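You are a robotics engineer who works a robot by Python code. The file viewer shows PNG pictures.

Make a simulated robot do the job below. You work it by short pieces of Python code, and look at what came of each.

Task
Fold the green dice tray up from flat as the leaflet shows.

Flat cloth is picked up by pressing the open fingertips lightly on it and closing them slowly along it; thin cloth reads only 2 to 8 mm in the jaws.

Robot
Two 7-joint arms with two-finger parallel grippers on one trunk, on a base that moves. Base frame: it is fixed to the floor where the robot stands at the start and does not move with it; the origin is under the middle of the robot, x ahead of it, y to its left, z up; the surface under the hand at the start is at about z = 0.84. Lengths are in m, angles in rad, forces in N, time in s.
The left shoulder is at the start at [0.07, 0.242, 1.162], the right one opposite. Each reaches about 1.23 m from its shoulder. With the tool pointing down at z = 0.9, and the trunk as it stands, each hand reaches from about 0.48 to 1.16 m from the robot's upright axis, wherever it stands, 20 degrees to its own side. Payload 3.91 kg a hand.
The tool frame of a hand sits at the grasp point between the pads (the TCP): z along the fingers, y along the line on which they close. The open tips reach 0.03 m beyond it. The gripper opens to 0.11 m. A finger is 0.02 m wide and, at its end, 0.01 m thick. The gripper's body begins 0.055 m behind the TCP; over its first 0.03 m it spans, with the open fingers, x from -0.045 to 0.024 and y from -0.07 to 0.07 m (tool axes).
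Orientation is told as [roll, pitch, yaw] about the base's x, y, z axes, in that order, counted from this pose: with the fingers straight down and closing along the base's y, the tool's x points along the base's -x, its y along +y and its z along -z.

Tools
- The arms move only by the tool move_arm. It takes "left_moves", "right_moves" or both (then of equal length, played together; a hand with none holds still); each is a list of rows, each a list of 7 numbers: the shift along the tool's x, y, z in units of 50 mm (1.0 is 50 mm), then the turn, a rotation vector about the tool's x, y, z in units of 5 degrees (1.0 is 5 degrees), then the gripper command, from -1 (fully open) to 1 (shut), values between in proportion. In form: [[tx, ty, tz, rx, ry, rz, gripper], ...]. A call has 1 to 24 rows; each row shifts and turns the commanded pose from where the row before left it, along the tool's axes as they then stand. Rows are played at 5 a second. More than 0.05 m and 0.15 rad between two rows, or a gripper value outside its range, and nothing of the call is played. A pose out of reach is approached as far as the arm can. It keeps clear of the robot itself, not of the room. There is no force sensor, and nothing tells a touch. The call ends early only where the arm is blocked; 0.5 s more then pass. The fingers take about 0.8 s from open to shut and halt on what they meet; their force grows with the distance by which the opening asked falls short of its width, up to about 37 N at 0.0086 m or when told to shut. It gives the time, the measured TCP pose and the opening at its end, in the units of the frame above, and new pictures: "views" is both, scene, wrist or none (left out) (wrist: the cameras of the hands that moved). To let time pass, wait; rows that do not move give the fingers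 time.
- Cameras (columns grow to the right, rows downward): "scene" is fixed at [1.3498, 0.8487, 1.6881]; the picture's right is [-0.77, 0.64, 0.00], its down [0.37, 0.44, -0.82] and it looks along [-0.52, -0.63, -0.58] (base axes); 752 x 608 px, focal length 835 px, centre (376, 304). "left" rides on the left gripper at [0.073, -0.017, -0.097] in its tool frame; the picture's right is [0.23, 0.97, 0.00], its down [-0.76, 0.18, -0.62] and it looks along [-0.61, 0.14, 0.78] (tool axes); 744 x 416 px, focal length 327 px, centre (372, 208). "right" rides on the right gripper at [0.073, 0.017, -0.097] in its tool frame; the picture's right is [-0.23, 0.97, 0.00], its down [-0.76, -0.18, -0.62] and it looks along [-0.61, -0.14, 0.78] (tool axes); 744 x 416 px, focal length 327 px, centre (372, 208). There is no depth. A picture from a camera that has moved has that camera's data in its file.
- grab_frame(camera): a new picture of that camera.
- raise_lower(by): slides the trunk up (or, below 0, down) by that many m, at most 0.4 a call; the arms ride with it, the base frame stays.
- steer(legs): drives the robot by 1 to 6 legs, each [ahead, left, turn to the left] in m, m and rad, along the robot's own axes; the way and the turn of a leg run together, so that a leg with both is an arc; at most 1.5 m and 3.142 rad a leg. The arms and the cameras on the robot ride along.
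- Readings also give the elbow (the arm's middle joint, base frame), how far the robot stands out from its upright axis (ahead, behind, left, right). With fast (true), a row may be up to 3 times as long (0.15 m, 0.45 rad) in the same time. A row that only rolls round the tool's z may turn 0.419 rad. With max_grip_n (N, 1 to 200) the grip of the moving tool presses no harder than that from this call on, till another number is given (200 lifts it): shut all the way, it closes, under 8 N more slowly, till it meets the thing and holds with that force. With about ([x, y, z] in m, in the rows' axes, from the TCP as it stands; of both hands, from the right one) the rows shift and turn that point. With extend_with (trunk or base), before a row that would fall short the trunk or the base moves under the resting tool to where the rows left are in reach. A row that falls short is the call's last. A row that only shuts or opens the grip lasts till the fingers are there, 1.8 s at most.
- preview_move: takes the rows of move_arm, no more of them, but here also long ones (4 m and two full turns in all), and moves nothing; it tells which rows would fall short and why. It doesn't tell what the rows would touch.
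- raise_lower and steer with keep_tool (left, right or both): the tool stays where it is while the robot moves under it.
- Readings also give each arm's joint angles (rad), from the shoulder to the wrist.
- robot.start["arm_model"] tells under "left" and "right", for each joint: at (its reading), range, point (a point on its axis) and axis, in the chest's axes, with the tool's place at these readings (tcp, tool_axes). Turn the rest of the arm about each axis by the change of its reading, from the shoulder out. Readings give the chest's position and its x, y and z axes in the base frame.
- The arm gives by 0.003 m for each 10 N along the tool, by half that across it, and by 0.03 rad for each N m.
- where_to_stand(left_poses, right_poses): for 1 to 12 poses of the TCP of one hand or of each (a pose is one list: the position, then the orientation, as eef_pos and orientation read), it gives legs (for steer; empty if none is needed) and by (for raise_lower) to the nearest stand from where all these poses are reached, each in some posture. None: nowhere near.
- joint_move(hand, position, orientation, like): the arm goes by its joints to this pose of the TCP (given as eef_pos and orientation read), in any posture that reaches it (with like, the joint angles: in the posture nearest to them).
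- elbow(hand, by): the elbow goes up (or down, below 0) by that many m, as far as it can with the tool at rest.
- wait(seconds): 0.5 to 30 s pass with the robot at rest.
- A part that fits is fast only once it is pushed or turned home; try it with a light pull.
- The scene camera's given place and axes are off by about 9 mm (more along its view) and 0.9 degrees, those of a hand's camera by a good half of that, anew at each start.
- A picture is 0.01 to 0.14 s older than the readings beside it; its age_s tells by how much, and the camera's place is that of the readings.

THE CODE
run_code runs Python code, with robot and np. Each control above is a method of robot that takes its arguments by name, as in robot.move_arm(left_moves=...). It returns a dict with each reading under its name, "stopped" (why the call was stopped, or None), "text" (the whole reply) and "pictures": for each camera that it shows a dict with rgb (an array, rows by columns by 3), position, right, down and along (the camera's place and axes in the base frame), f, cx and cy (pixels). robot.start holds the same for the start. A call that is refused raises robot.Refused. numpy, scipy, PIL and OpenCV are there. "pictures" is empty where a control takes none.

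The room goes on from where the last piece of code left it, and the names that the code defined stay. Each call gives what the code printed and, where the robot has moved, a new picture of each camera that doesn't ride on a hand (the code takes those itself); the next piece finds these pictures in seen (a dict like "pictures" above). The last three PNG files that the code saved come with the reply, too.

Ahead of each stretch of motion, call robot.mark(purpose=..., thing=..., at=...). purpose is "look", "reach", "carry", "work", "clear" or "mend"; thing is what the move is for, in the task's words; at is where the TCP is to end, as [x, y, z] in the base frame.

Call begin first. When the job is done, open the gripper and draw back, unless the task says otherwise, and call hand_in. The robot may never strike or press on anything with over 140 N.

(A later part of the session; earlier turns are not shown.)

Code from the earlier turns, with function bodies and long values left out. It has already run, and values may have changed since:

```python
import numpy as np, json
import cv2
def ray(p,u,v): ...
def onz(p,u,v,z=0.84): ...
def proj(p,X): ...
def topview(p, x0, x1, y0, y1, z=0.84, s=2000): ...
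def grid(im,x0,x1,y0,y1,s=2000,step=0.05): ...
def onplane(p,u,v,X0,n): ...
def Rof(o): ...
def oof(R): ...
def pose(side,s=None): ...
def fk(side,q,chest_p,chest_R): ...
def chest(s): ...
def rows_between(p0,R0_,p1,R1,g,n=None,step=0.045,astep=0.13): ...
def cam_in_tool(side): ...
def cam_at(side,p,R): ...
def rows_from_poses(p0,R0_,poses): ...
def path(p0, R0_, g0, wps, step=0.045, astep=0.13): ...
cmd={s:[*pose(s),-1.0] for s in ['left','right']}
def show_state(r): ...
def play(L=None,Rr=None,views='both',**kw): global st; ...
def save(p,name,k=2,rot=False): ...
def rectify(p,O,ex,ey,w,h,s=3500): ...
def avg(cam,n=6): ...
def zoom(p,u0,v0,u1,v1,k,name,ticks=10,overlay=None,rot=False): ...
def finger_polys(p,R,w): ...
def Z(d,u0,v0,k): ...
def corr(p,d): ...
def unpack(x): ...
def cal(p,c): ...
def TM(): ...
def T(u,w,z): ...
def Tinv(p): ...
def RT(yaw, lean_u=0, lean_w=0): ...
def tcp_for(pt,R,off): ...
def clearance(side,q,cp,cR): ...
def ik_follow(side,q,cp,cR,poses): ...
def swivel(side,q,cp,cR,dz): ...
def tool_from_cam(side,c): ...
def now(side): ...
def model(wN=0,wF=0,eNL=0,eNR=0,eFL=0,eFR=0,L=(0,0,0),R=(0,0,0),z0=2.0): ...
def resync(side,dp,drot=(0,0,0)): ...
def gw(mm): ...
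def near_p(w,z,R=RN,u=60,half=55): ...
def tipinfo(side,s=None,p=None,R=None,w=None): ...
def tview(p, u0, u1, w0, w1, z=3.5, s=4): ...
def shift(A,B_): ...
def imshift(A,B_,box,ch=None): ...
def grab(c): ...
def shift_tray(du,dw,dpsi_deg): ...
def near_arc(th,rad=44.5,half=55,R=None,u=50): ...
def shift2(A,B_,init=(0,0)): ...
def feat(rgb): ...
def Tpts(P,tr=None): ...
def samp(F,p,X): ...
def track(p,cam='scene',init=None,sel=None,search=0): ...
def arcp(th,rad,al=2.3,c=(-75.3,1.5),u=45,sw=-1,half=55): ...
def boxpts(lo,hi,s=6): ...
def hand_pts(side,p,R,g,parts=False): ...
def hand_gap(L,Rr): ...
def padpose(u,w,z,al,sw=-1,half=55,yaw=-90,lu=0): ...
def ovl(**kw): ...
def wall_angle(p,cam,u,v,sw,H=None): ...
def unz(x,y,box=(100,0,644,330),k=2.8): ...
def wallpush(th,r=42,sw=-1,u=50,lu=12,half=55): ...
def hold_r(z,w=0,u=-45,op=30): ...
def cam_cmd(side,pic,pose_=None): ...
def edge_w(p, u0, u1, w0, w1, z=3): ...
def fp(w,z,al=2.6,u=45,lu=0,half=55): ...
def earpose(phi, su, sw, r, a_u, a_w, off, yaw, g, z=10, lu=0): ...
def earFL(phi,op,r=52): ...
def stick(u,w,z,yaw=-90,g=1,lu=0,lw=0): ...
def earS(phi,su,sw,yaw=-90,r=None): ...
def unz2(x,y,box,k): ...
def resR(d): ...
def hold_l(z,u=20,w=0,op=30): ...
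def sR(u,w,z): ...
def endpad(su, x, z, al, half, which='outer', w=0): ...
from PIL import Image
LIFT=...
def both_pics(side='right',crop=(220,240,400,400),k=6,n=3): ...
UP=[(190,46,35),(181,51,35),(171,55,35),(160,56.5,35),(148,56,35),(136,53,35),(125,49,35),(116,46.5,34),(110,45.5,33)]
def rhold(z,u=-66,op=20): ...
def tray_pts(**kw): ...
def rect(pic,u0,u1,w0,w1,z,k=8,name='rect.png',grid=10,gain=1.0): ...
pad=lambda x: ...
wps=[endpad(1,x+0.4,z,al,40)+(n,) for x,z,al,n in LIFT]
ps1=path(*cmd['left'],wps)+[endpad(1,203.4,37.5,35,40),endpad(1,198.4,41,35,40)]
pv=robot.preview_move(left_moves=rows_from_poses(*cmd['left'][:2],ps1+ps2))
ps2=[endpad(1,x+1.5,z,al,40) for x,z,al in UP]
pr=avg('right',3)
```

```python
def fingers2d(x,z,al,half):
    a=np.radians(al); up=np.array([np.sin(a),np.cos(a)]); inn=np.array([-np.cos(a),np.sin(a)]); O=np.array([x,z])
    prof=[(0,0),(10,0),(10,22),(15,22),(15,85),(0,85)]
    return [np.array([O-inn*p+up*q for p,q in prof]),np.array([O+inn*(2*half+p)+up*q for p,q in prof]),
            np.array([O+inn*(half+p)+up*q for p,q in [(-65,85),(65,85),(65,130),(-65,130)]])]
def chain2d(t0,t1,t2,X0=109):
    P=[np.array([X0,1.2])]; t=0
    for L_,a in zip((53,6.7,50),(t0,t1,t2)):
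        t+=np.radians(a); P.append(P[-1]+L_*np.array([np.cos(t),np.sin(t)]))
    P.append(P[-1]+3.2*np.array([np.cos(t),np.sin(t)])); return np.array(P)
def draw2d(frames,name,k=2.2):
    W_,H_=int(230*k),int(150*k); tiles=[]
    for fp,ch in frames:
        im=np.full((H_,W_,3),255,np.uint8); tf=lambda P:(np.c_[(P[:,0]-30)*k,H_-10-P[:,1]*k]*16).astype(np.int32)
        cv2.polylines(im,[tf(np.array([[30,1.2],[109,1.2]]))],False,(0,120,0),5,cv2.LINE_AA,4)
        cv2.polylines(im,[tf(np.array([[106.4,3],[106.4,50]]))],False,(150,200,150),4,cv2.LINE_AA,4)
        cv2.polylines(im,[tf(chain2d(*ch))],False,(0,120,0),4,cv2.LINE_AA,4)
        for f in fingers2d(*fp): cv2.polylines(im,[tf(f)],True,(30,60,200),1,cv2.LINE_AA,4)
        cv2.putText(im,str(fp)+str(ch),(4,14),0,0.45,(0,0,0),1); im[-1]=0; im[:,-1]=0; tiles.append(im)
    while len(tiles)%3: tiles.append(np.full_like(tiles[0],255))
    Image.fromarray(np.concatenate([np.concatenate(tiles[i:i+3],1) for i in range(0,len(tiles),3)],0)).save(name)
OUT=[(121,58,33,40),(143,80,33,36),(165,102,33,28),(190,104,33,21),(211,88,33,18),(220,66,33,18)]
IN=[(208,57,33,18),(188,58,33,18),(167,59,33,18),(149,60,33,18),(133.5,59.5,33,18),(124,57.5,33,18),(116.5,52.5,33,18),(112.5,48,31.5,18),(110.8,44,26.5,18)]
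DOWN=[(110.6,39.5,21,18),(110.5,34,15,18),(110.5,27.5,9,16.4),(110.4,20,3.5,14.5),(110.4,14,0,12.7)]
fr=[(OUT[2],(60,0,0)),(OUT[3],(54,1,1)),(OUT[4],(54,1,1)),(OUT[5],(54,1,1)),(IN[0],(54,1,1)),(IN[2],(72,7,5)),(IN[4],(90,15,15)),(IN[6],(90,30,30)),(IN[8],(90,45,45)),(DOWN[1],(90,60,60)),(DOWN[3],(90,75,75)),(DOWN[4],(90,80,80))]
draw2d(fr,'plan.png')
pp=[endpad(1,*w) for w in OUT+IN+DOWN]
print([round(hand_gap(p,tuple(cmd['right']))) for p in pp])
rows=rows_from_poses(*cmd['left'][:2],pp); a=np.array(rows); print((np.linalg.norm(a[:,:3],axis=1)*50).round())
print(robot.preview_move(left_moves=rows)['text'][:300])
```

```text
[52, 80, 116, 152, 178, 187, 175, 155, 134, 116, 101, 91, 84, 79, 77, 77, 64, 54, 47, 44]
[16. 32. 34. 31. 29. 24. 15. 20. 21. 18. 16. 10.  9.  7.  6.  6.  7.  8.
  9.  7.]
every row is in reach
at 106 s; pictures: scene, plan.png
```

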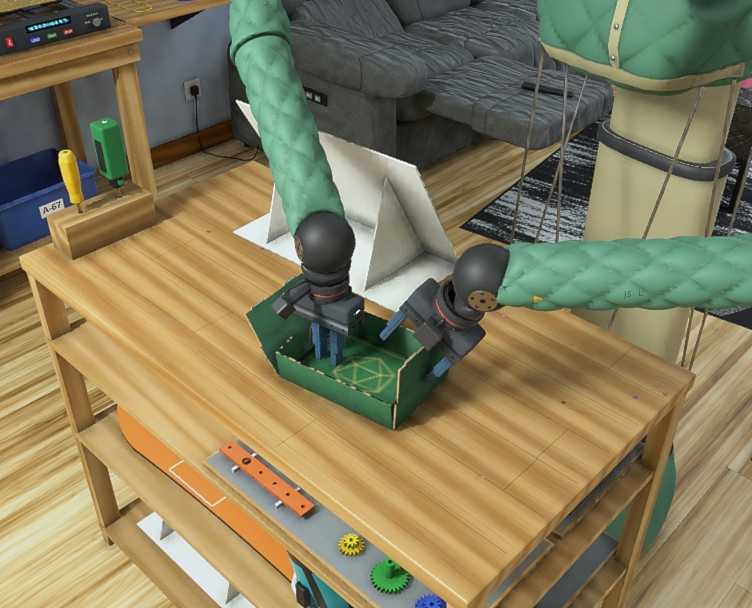

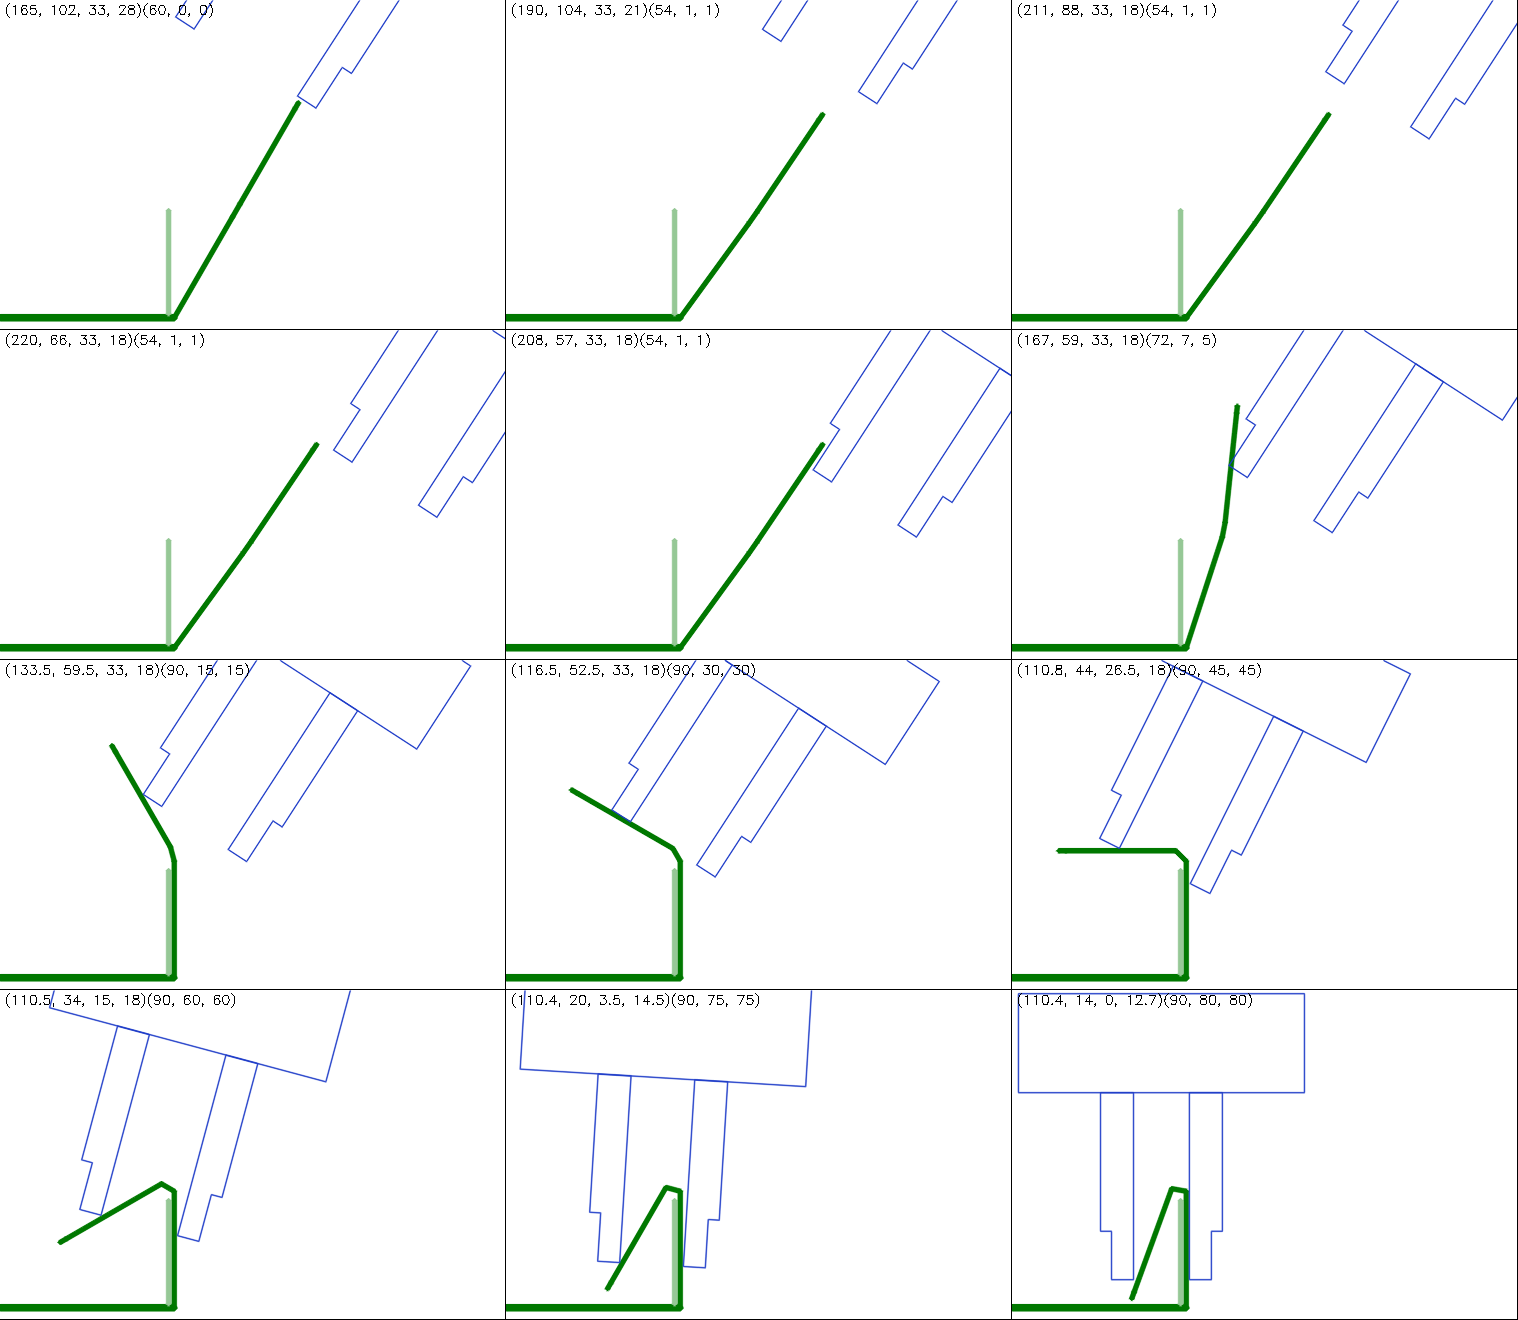

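```python
OUT=[(121,58,33,40),(143,80,33,36),(165,102,33,28),(191,105,33,21),(213,89,33,18),(220,66,33,18),(211,53,33,18)]
pp=[endpad(1,*w) for w in OUT]
robot.mark(purpose='reach',thing='inner panel of the left end wall',at=list(map(float,pp[-1][0])))
r=play(L=pp)
tipinfo('left')
pl,s=both_pics('left',crop=(340,280,560,455),k=5,n=3)
t=track(s,sel=lambda P:(P[:,1]>-60)&(P[:,1]<20)&(P[:,0]<60))
```

```text
left pos [0.6666 0.2743 0.9305] ori [-0.575  0.002  0.287] w 0.0355 err mm [ 0.9 -1.4  2.2] rot err [ 0.     0.002 -0.004] elbow [0.2855, 0.6945, 1.2621] q [0.773, 1.054, -1.302, 1.852, 1.422, -0.768, 0.918]
right pos [0.7456 0.0082 0.8726] ori [-0.001  0.001 -2.851] w 0.0197 err mm [ 0.  -1.  10.3] rot err [ 0.001 -0.001 -0.   ] elbow [0.5818, -0.3747, 1.3513] q [1.384, 0.307, -2.103, 1.482, -1.733, 0.97, 0.986]
t 107.8 stopped None chest [0.0089, 0.0045, 1.4677]
left f-1: pad [179.4   0.3  74.7] lowest 74.7  f1: pad [209.2   0.3  55.4] lowest 49.9
track: du,dw -0.19 -0.22 dpsi -0.21 corr 0.99 n 4135
at 108 s; pictures: scene, h.png, s.png
```

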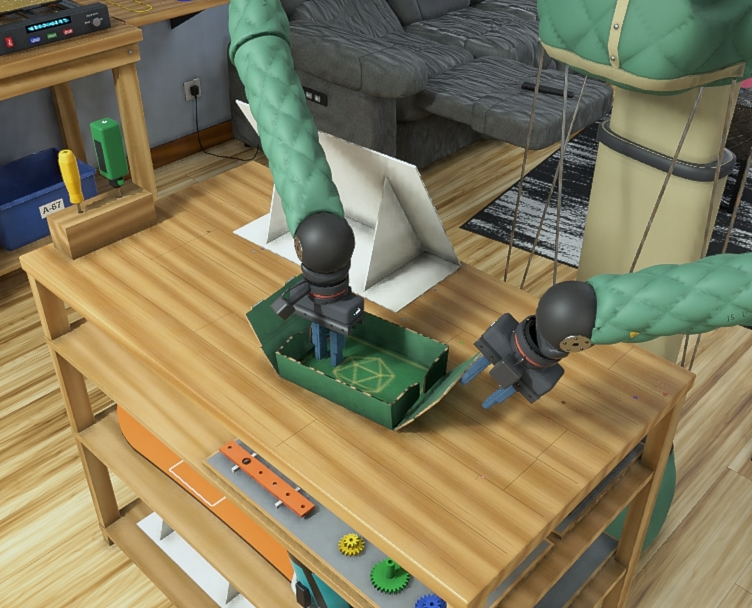

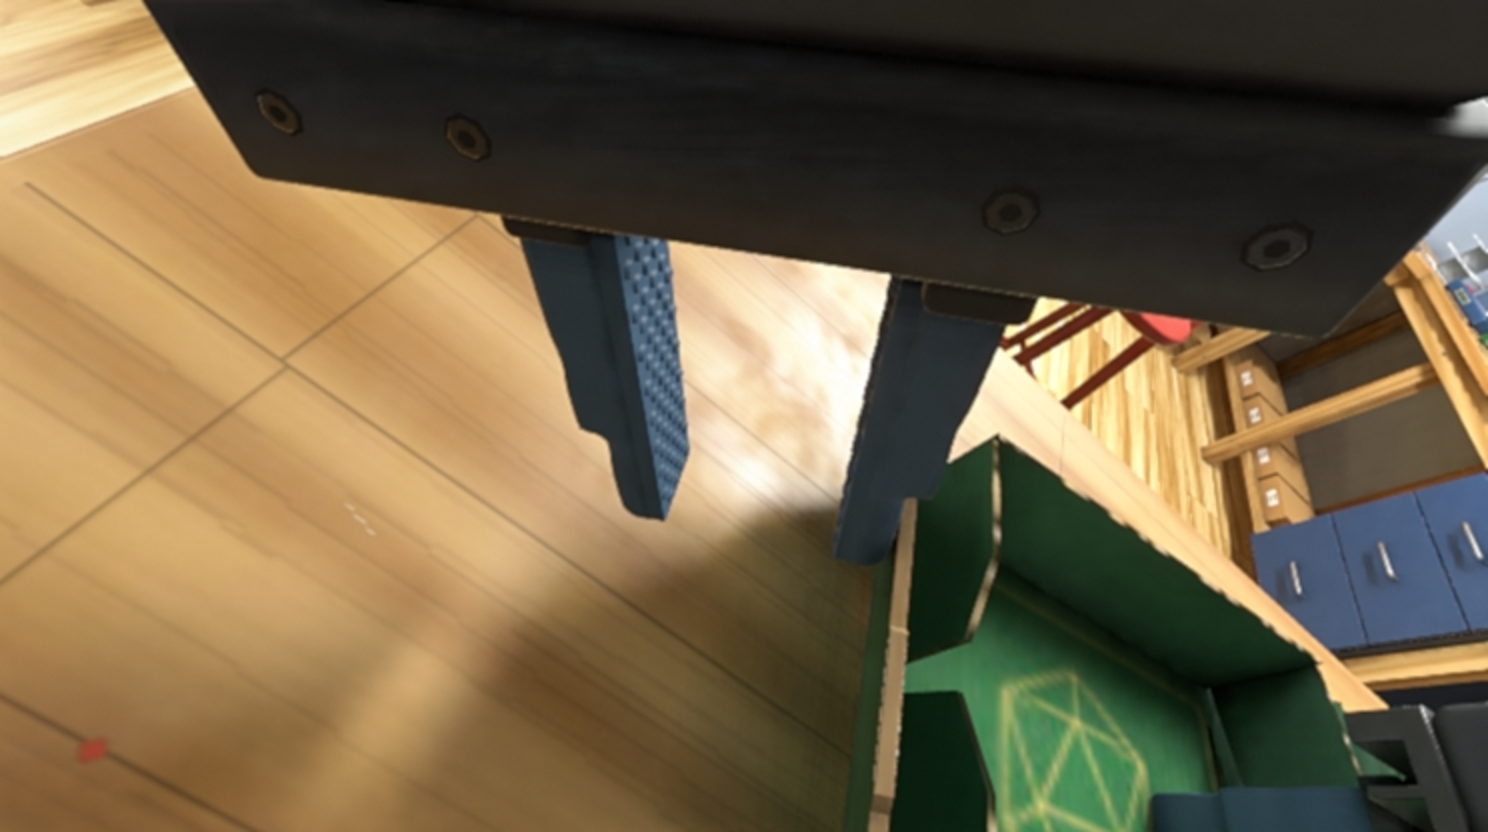

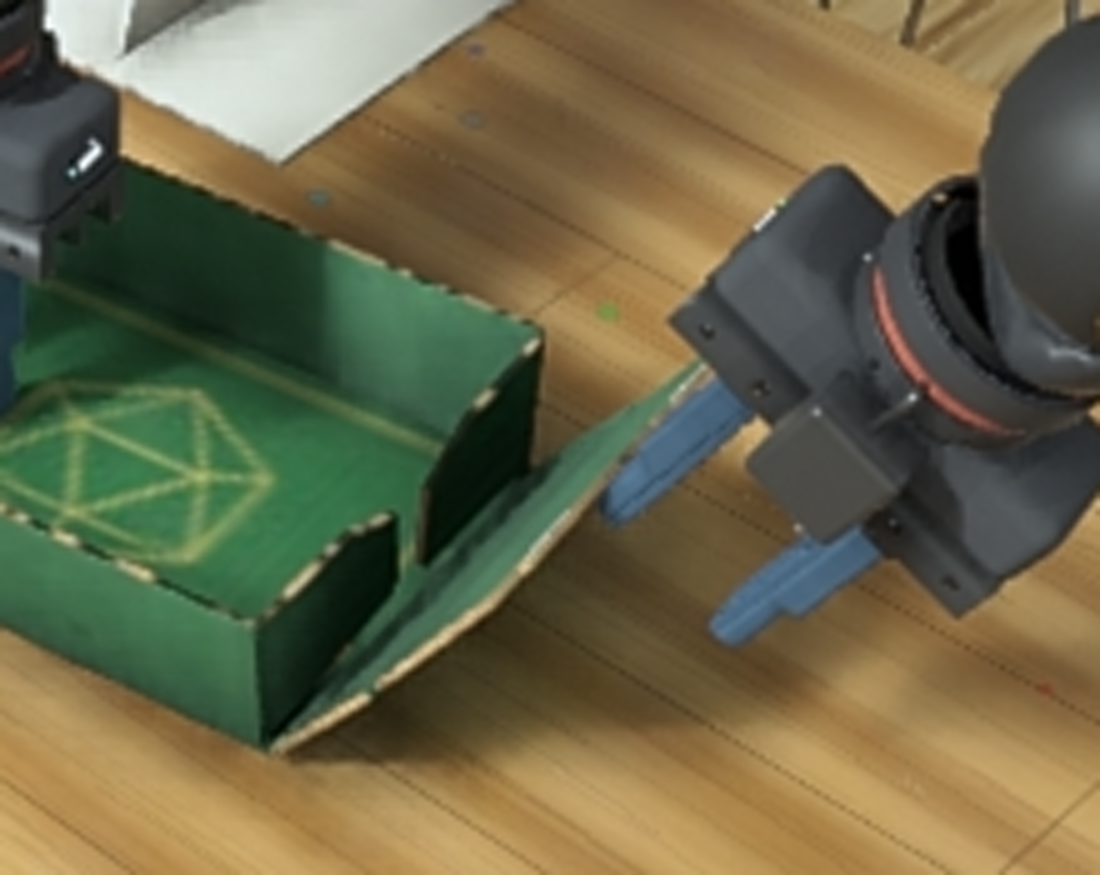

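```python
IN=[(201,51,33,18),(190,55,33,18),(178,58.5,33,18),(167,60.5,33,18),(156,61.5,33,18),(140,60.5,33,18),(126,57,33,18),(117.5,51,33,18)]
pp=[endpad(1,*w) for w in IN]
robot.mark(purpose='work',thing='inner panel of the left end wall',at=list(map(float,pp[-1][0])))
r=play(L=pp)
tipinfo('left')
pl,s=both_pics('left',crop=(350,300,510,440),k=7,n=4)
```

```text
left pos [0.6937 0.186  0.9276] ori [-0.571  0.002  0.292] w 0.0354 err mm [ 1.1 -0.2  1.3] rot err [0.004 0.003 0.001] elbow [0.3405, 0.6468, 1.2249] q [0.813, 0.906, -1.321, 1.822, 1.297, -0.813, 1.079]
right pos [0.7457 0.0083 0.8726] ori [ 0.     0.001 -2.851] w 0.0197 err mm [ 0.1 -0.9 10.3] rot err [ 0.    -0.001 -0.   ] elbow [0.5818, -0.3747, 1.3513] q [1.386, 0.307, -2.103, 1.484, -1.733, 0.97, 0.988]
t 109.9 stopped None chest [0.0107, 0.004, 1.4677]
left f-1: pad [87.2  1.  71.6] lowest 71.6  f1: pad [116.9   1.   52.5] lowest 47.1
at 110 s; pictures: scene, h.png, s.png
```

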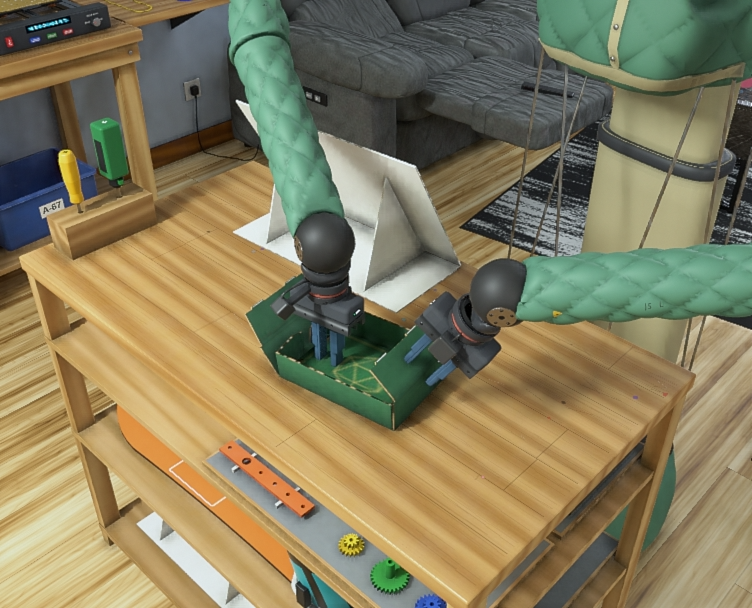

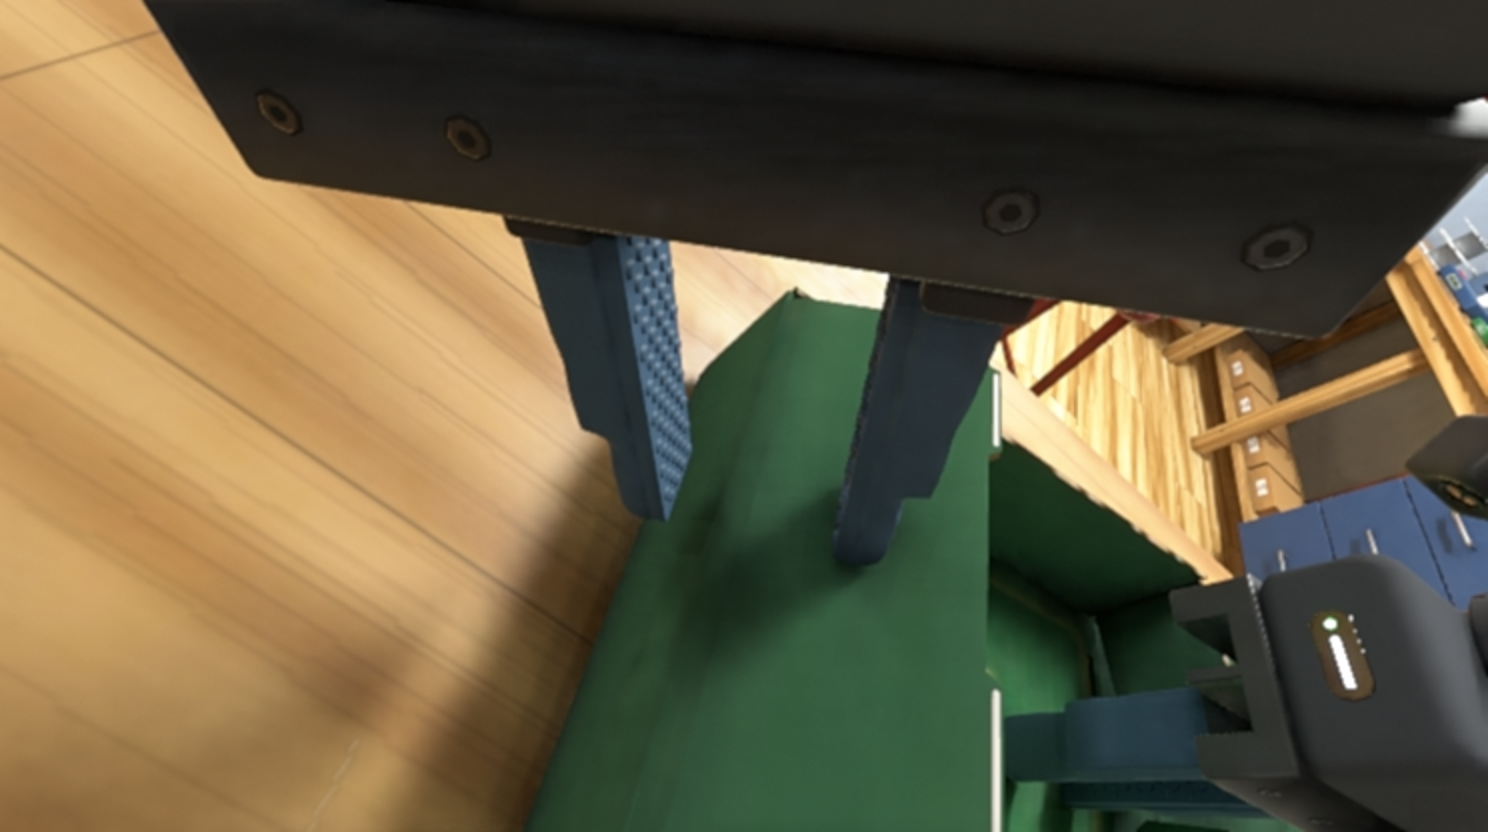

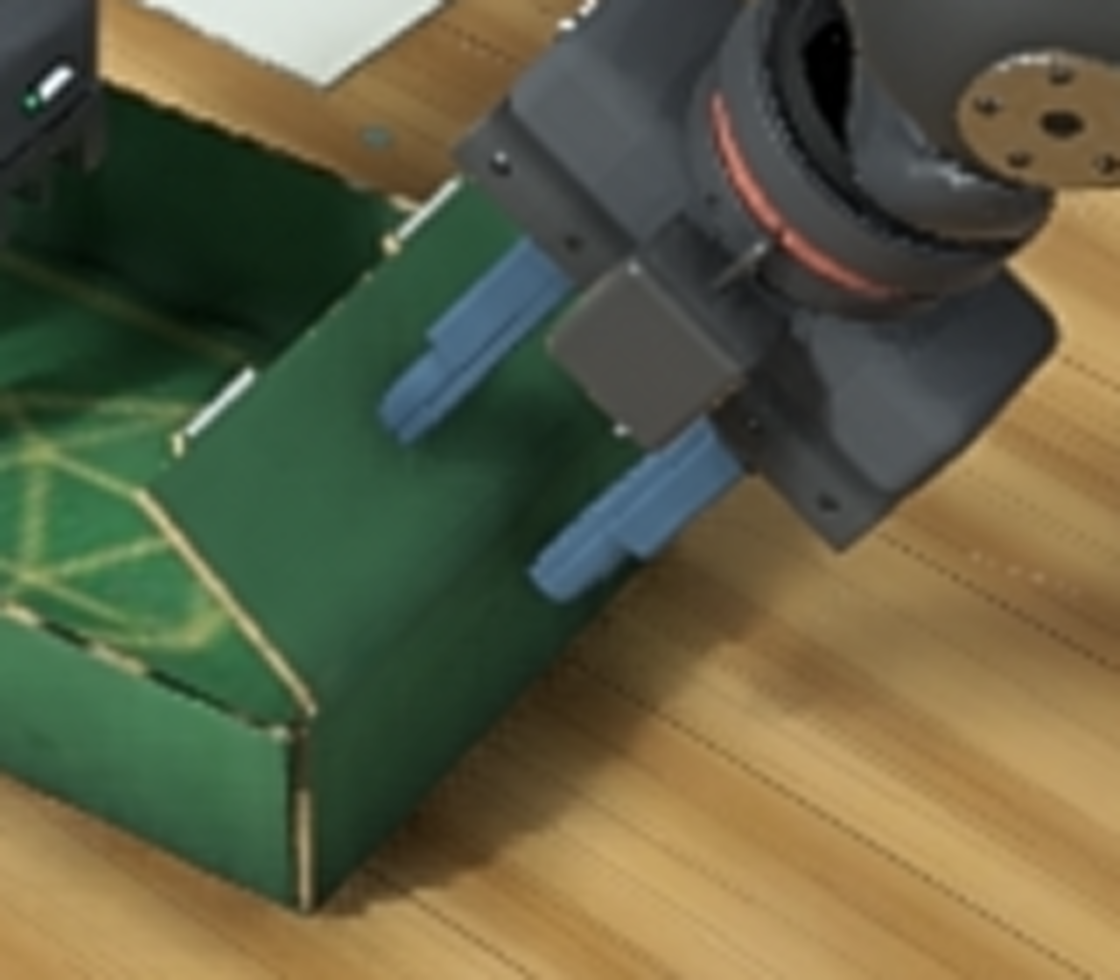

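```python
DOWN=[(114,46.5,31,18),(111.6,43,26.5,18),(111.1,38.5,21,18),(111,33,15,18),(111,26.5,9,16.4),(111,20,3.5,14.5)]
pp=[endpad(1,*w) for w in DOWN]
robot.mark(purpose='work',thing='inner panel of the left end wall',at=list(map(float,pp[-1][0])))
r=play(L=pp)
tipinfo('left')
pl,s=both_pics('left',crop=(350,300,510,440),k=7,n=4)
pr=avg('right',4); zoom(pr,0,150,220,400,4,'r.png',rot=True)
```

```text
left pos [0.6989 0.1654 0.8947] ori [-0.063  0.004  0.287] w 0.0294 err mm [ 0.5 -1.2  3.6] rot err [-0.003  0.003 -0.004] elbow [0.4185, 0.5782, 1.2254] q [0.948, 0.73, -1.471, 1.738, 1.068, -1.276, 1.33]
right pos [0.7457 0.0082 0.8726] ori [-0.001  0.001 -2.851] w 0.0197 err mm [ 0.1 -1.  10.3] rot err [ 0.001 -0.001 -0.   ] elbow [0.5815, -0.3738, 1.3505] q [1.384, 0.305, -2.103, 1.482, -1.735, 0.972, 0.99]
t 111.4 stopped None chest [0.0094, 0.0013, 1.4674]
left f-1: pad [80.5 -0.1 25.4] lowest 25.3  f1: pad [109.8   0.   23.5] lowest 22.9
at 111 s; pictures: scene, h.png, s.png, r.png
```

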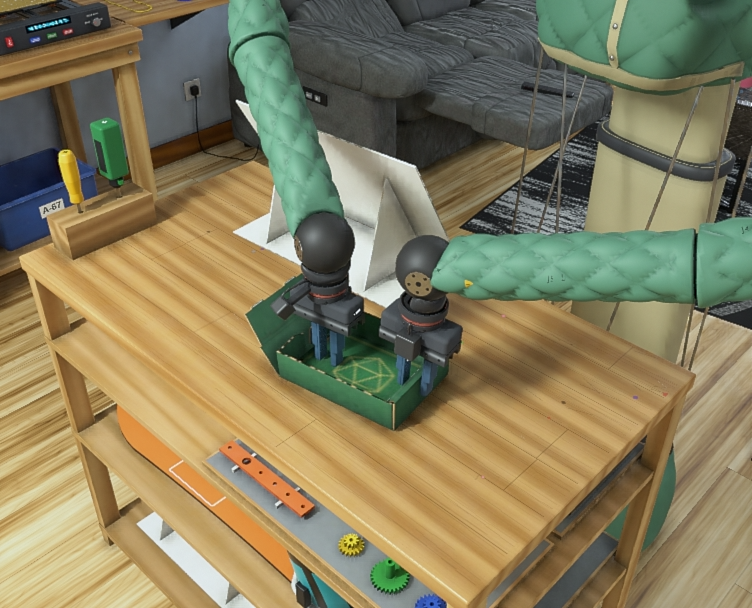

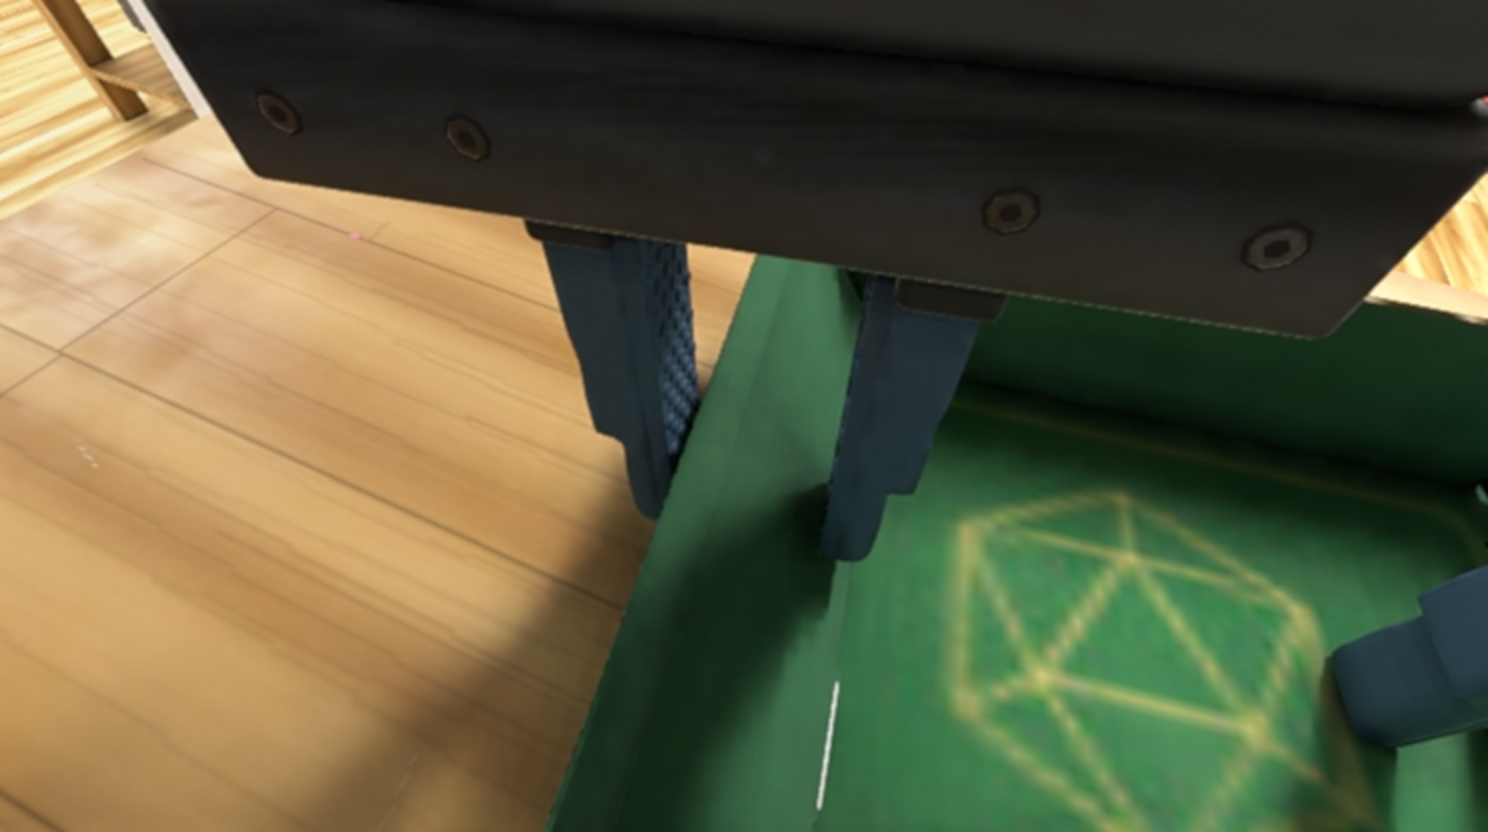

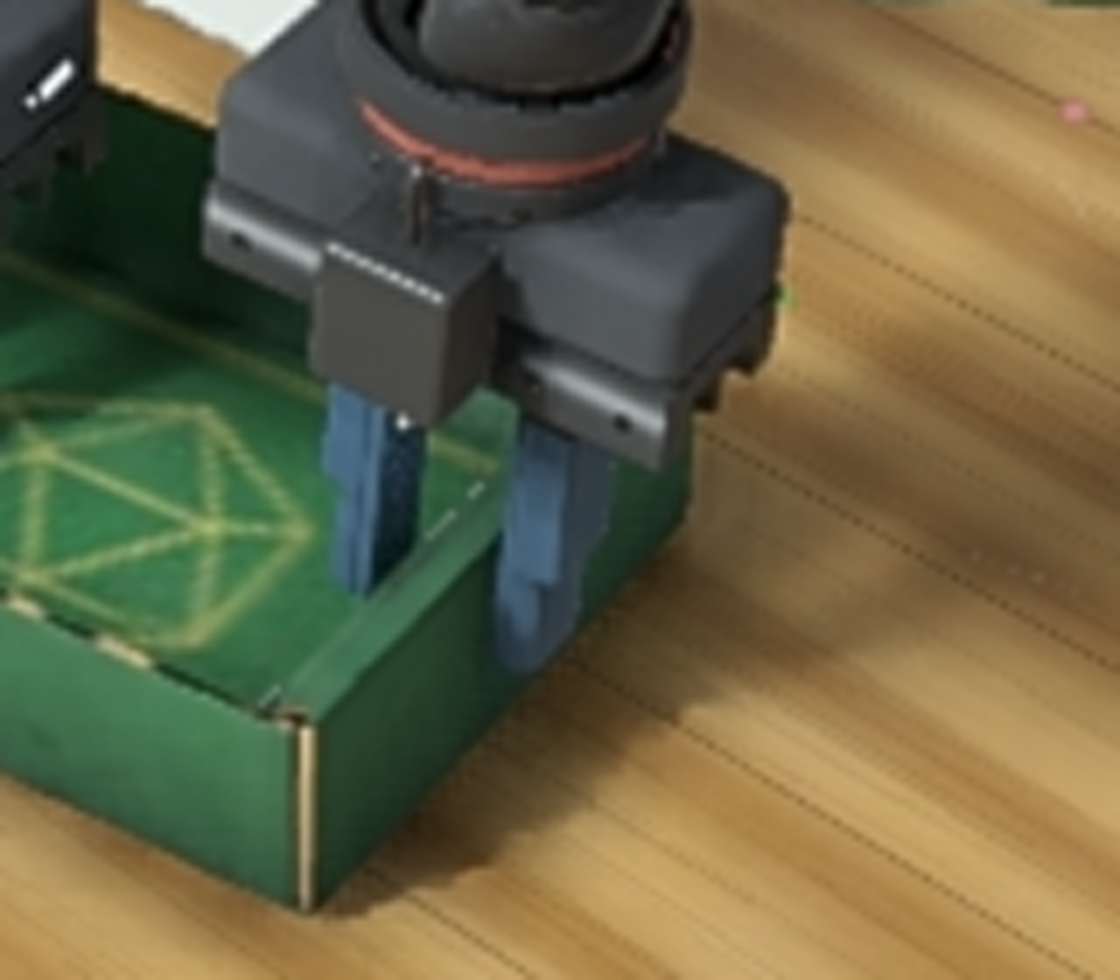

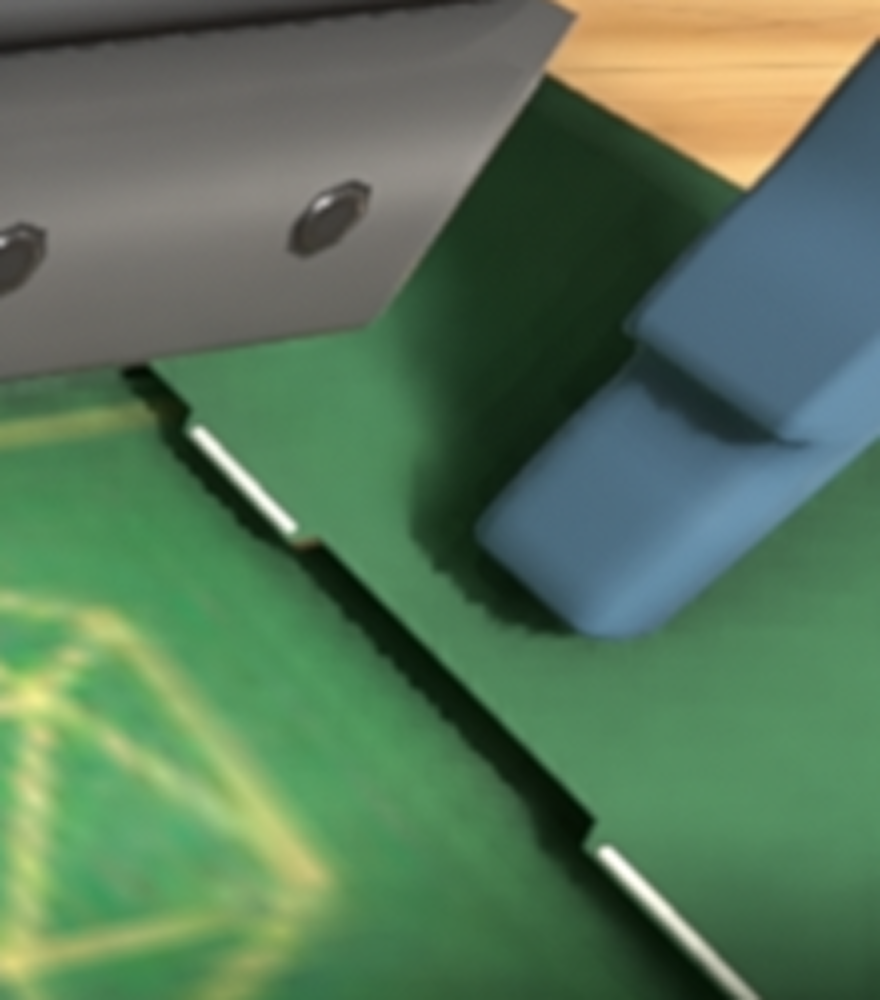

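```python
CL=[(111,20,1.5,12.6),(111,20,0,10.7),(111,20.5,0,8.8),(111,20.8,0,6.9),(111,21,0,5.0),(111,21,0,5.0)]
pp=[endpad(1,*w) for w in CL]
robot.mark(purpose='work',thing='tabs of the left inner panel into their slots',at=list(map(float,pp[-1][0])))
r=play(L=pp)
tipinfo('left')
pl,s=both_pics('left',crop=(350,300,510,440),k=7,n=4)
pr=avg('right',6); zoom(pr,0,150,220,400,4,'r.png',rot=True)
```

```text
left pos [0.697  0.1701 0.8948] ori [-0.023 -0.003  0.287] w 0.0162 err mm [ 0.8 -3.9  3.5] rot err [-0.021 -0.009 -0.004] elbow [0.4209, 0.5778, 1.2237] q [0.967, 0.731, -1.496, 1.742, 1.061, -1.306, 1.344]
right pos [0.7457 0.0083 0.8726] ori [-0.001  0.001 -2.849] w 0.0198 err mm [ 0.1 -0.9 10.3] rot err [ 0.001 -0.001  0.002] elbow [0.5815, -0.3738, 1.3505] q [1.386, 0.305, -2.103, 1.485, -1.735, 0.972, 0.991]
t 113.2 stopped None chest [0.0122, 0.0016, 1.4679]
left f-1: pad [93.3 -0.3 24.7] lowest 24.7  f1: pad [109.5  -0.2  24.3] lowest 24.1
at 113 s; pictures: scene, h.png, s.png, r.png
```

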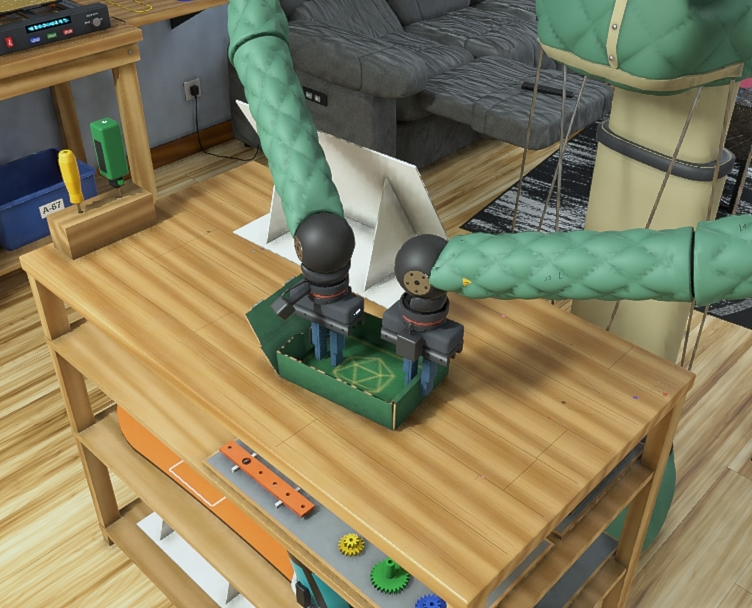

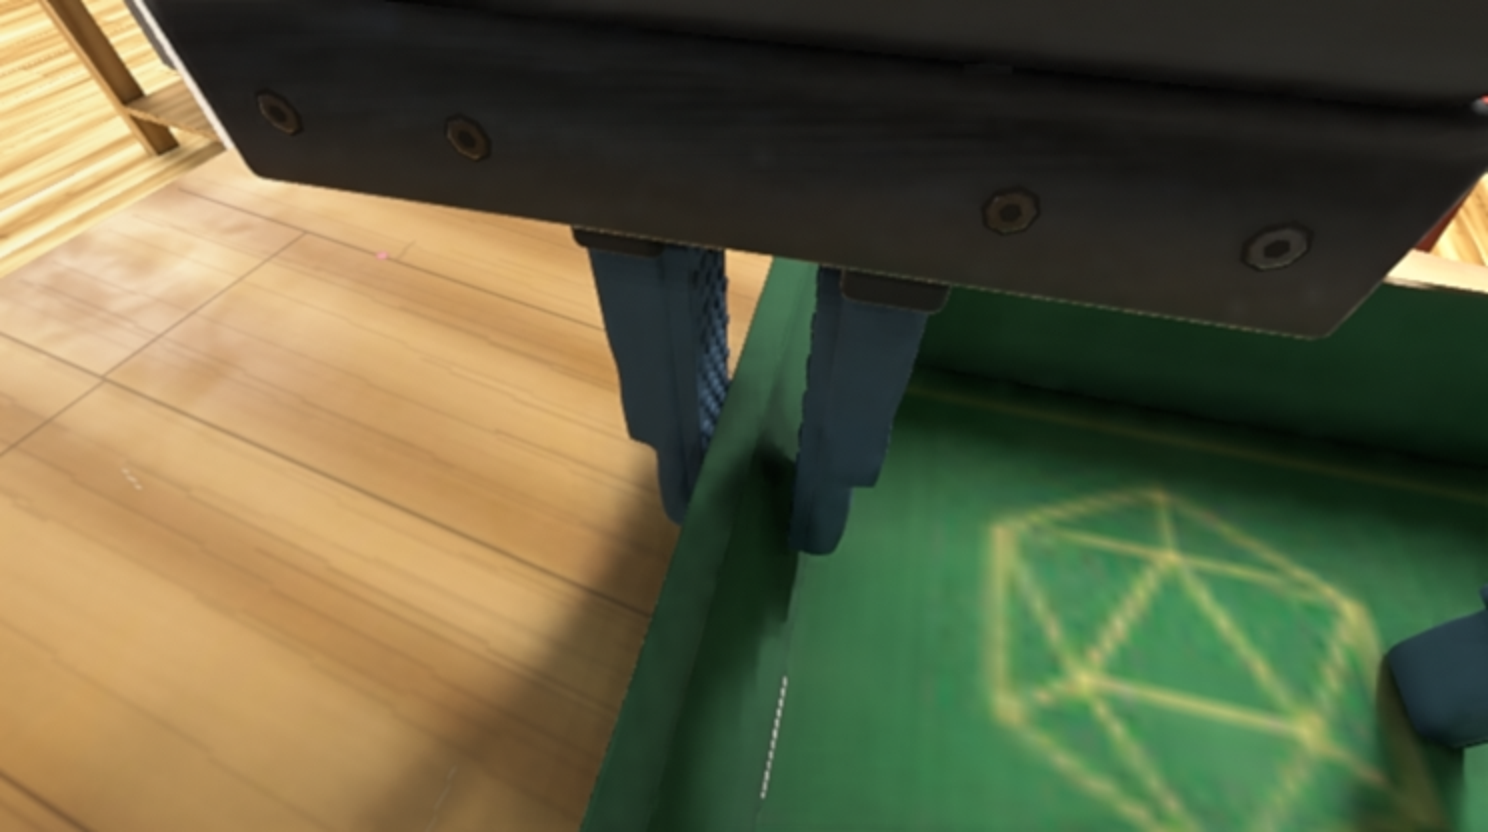

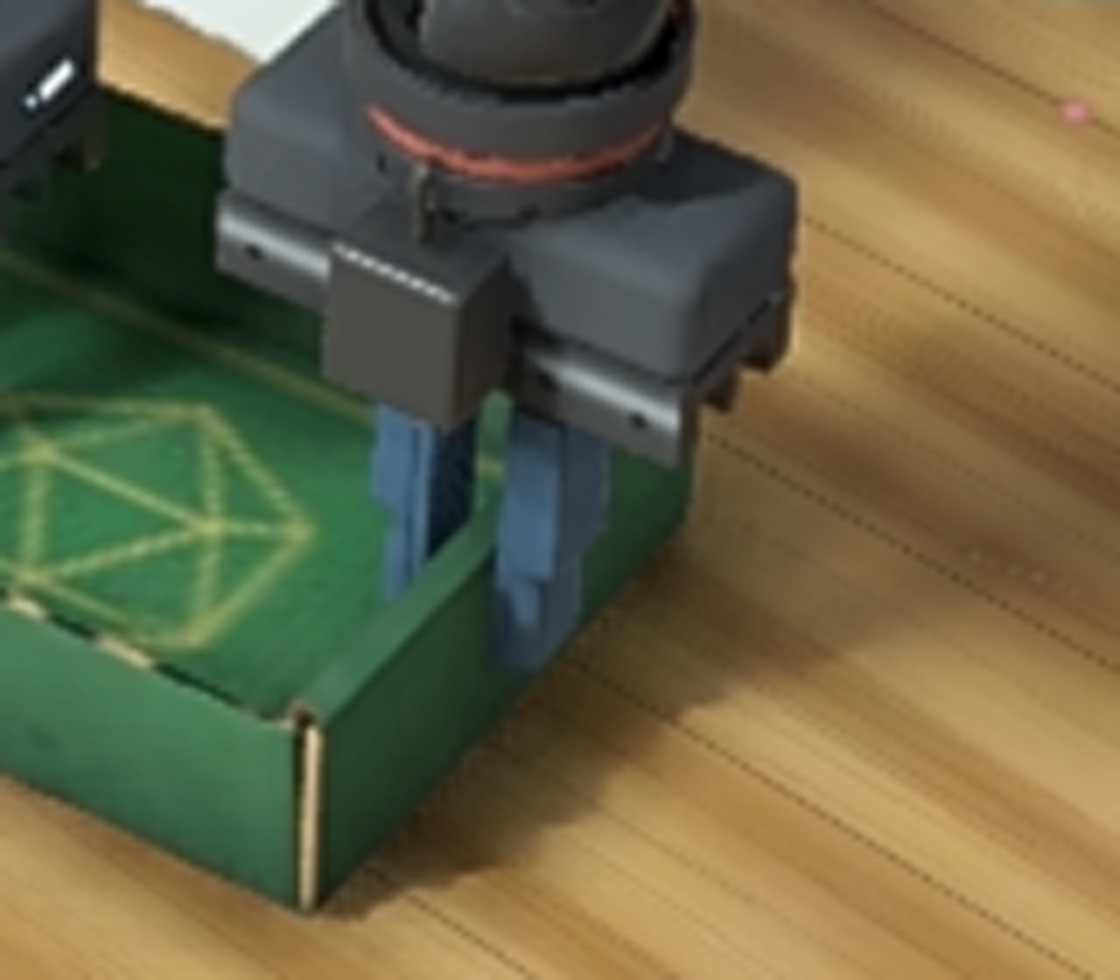

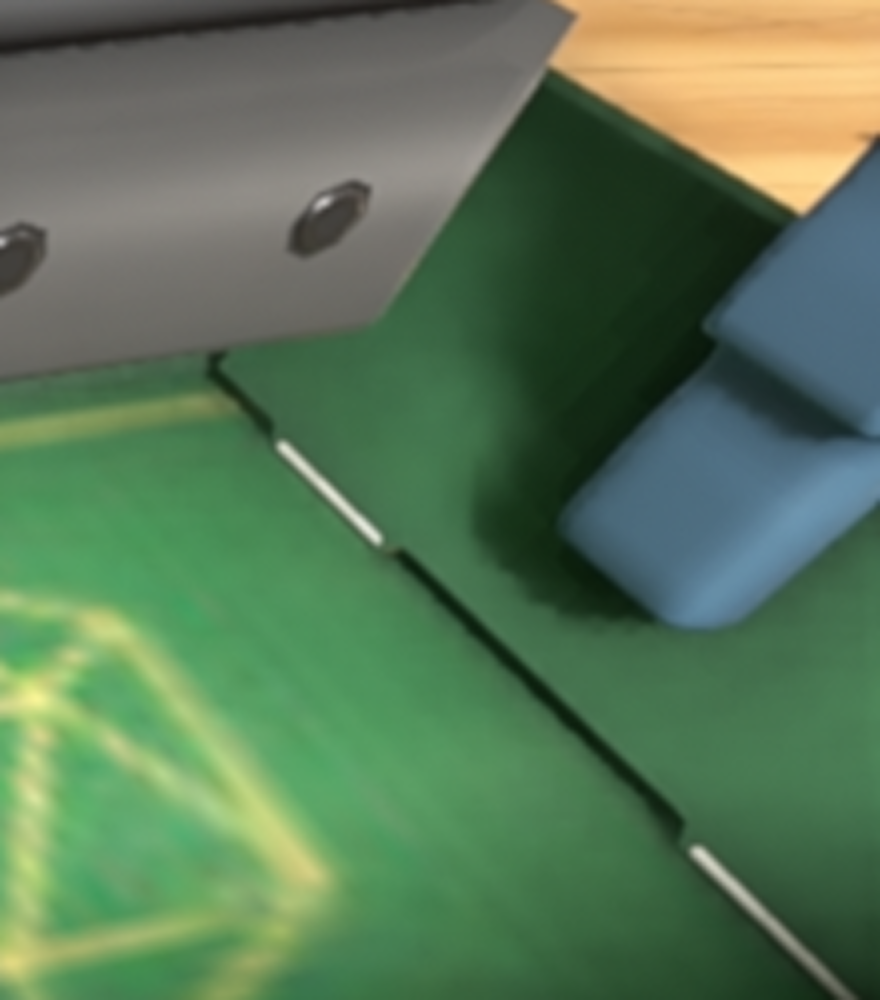

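```python
RE=[(111,21,0,9.8),(111,19,0,11.5),(111,15,0,13.2),(111,11,0,13.2),(111,8,0,13.2)]
CL=[(111,8.5,0,11.4),(111,9,-0.3,9.6),(111,9.3,-0.5,7.8),(111,9.5,-0.5,6.0),(111,9.5,-0.5,4.4),(111,9.5,-0.5,4.4)]
pp=[endpad(1,*w) for w in RE]
robot.mark(purpose='mend',thing='tabs of the left inner panel into their slots',at=list(map(float,endpad(1,*CL[-1])[0])))
r=play(L=pp)
tipinfo('left')
pr=avg('right',4); zoom(pr,0,150,220,400,4,'r.png',rot=True)
```

```text
left pos [0.6991 0.165  0.8778] ori [ 0.    -0.001  0.286] w 0.0262 err mm [ 0.5 -1.1 -0.5] rot err [ 0.    -0.001 -0.005] elbow [0.4264, 0.5687, 1.2188] q [0.956, 0.707, -1.503, 1.714, 1.045, -1.311, 1.346]
right pos [0.7458 0.0083 0.8726] ori [ 0.     0.001 -2.849] w 0.0198 err mm [ 0.2 -0.9 10.3] rot err [ 0.    -0.001  0.002] elbow [0.585, -0.3732, 1.3543] q [1.386, 0.305, -2.103, 1.485, -1.735, 0.972, 0.99]
t 114.5 stopped None chest [0.0113, 0.0028, 1.4675]
left f-1: pad [83.5  0.1  7.5] lowest 7.5  f1: pad [109.7   0.3   7.5] lowest 7.5
at 115 s; pictures: scene, r.png
```

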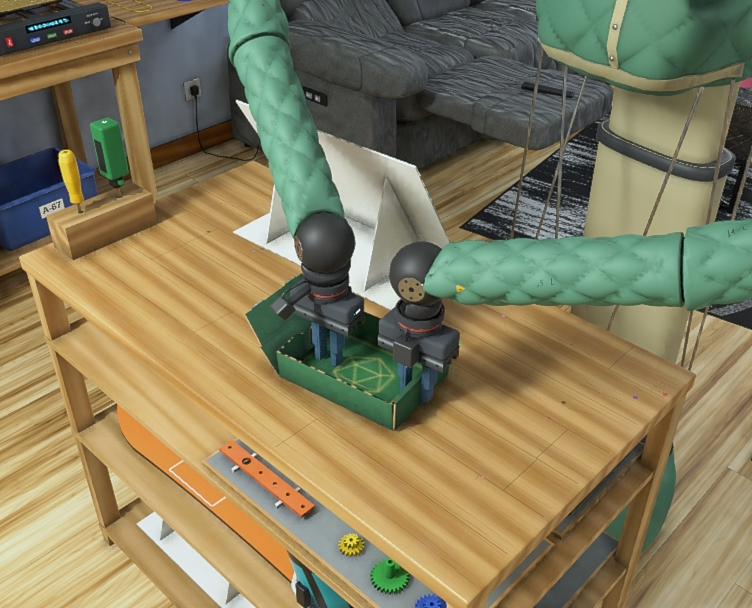

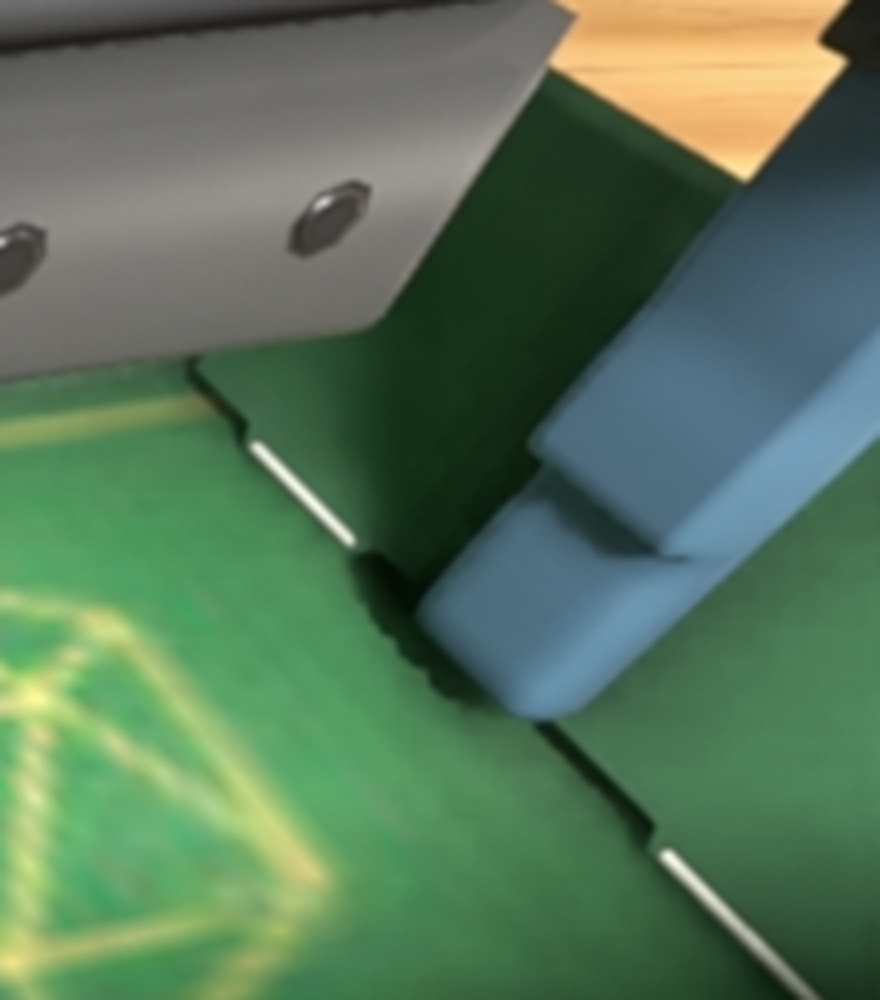

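```python
pp=[endpad(1,*w) for w in CL]
robot.mark(purpose='work',thing='tabs of the left inner panel into their slots',at=list(map(float,pp[-1][0])))
r=play(L=pp)
tipinfo('left')
pl,s=both_pics('left',crop=(350,300,510,440),k=7,n=4)
pr=avg('right',6); zoom(pr,0,150,220,400,4,'r.png',rot=True)
```

```text
left pos [0.6963 0.173  0.8812] ori [0.01  0.001 0.286] w 0.0097 err mm [ 0.2 -1.3  1.4] rot err [ 0.001  0.001 -0.005] elbow [0.4266, 0.5683, 1.222] q [0.956, 0.717, -1.503, 1.721, 1.047, -1.319, 1.344]
right pos [0.7473 0.0098 0.8725] ori [ 0.     0.001 -2.849] w 0.0198 err mm [ 1.7  0.6 10.2] rot err [ 0.    -0.001  0.002] elbow [0.585, -0.3732, 1.3543] q [1.388, 0.305, -2.103, 1.485, -1.737, 0.972, 0.991]
t 116.3 stopped None chest [0.0118, 0.0025, 1.4675]
left f-1: pad [100.5  -0.3  10.9] lowest 10.7  f1: pad [110.2  -0.2  11. ] lowest 10.9
at 116 s; pictures: scene, h.png, s.png, r.png
```

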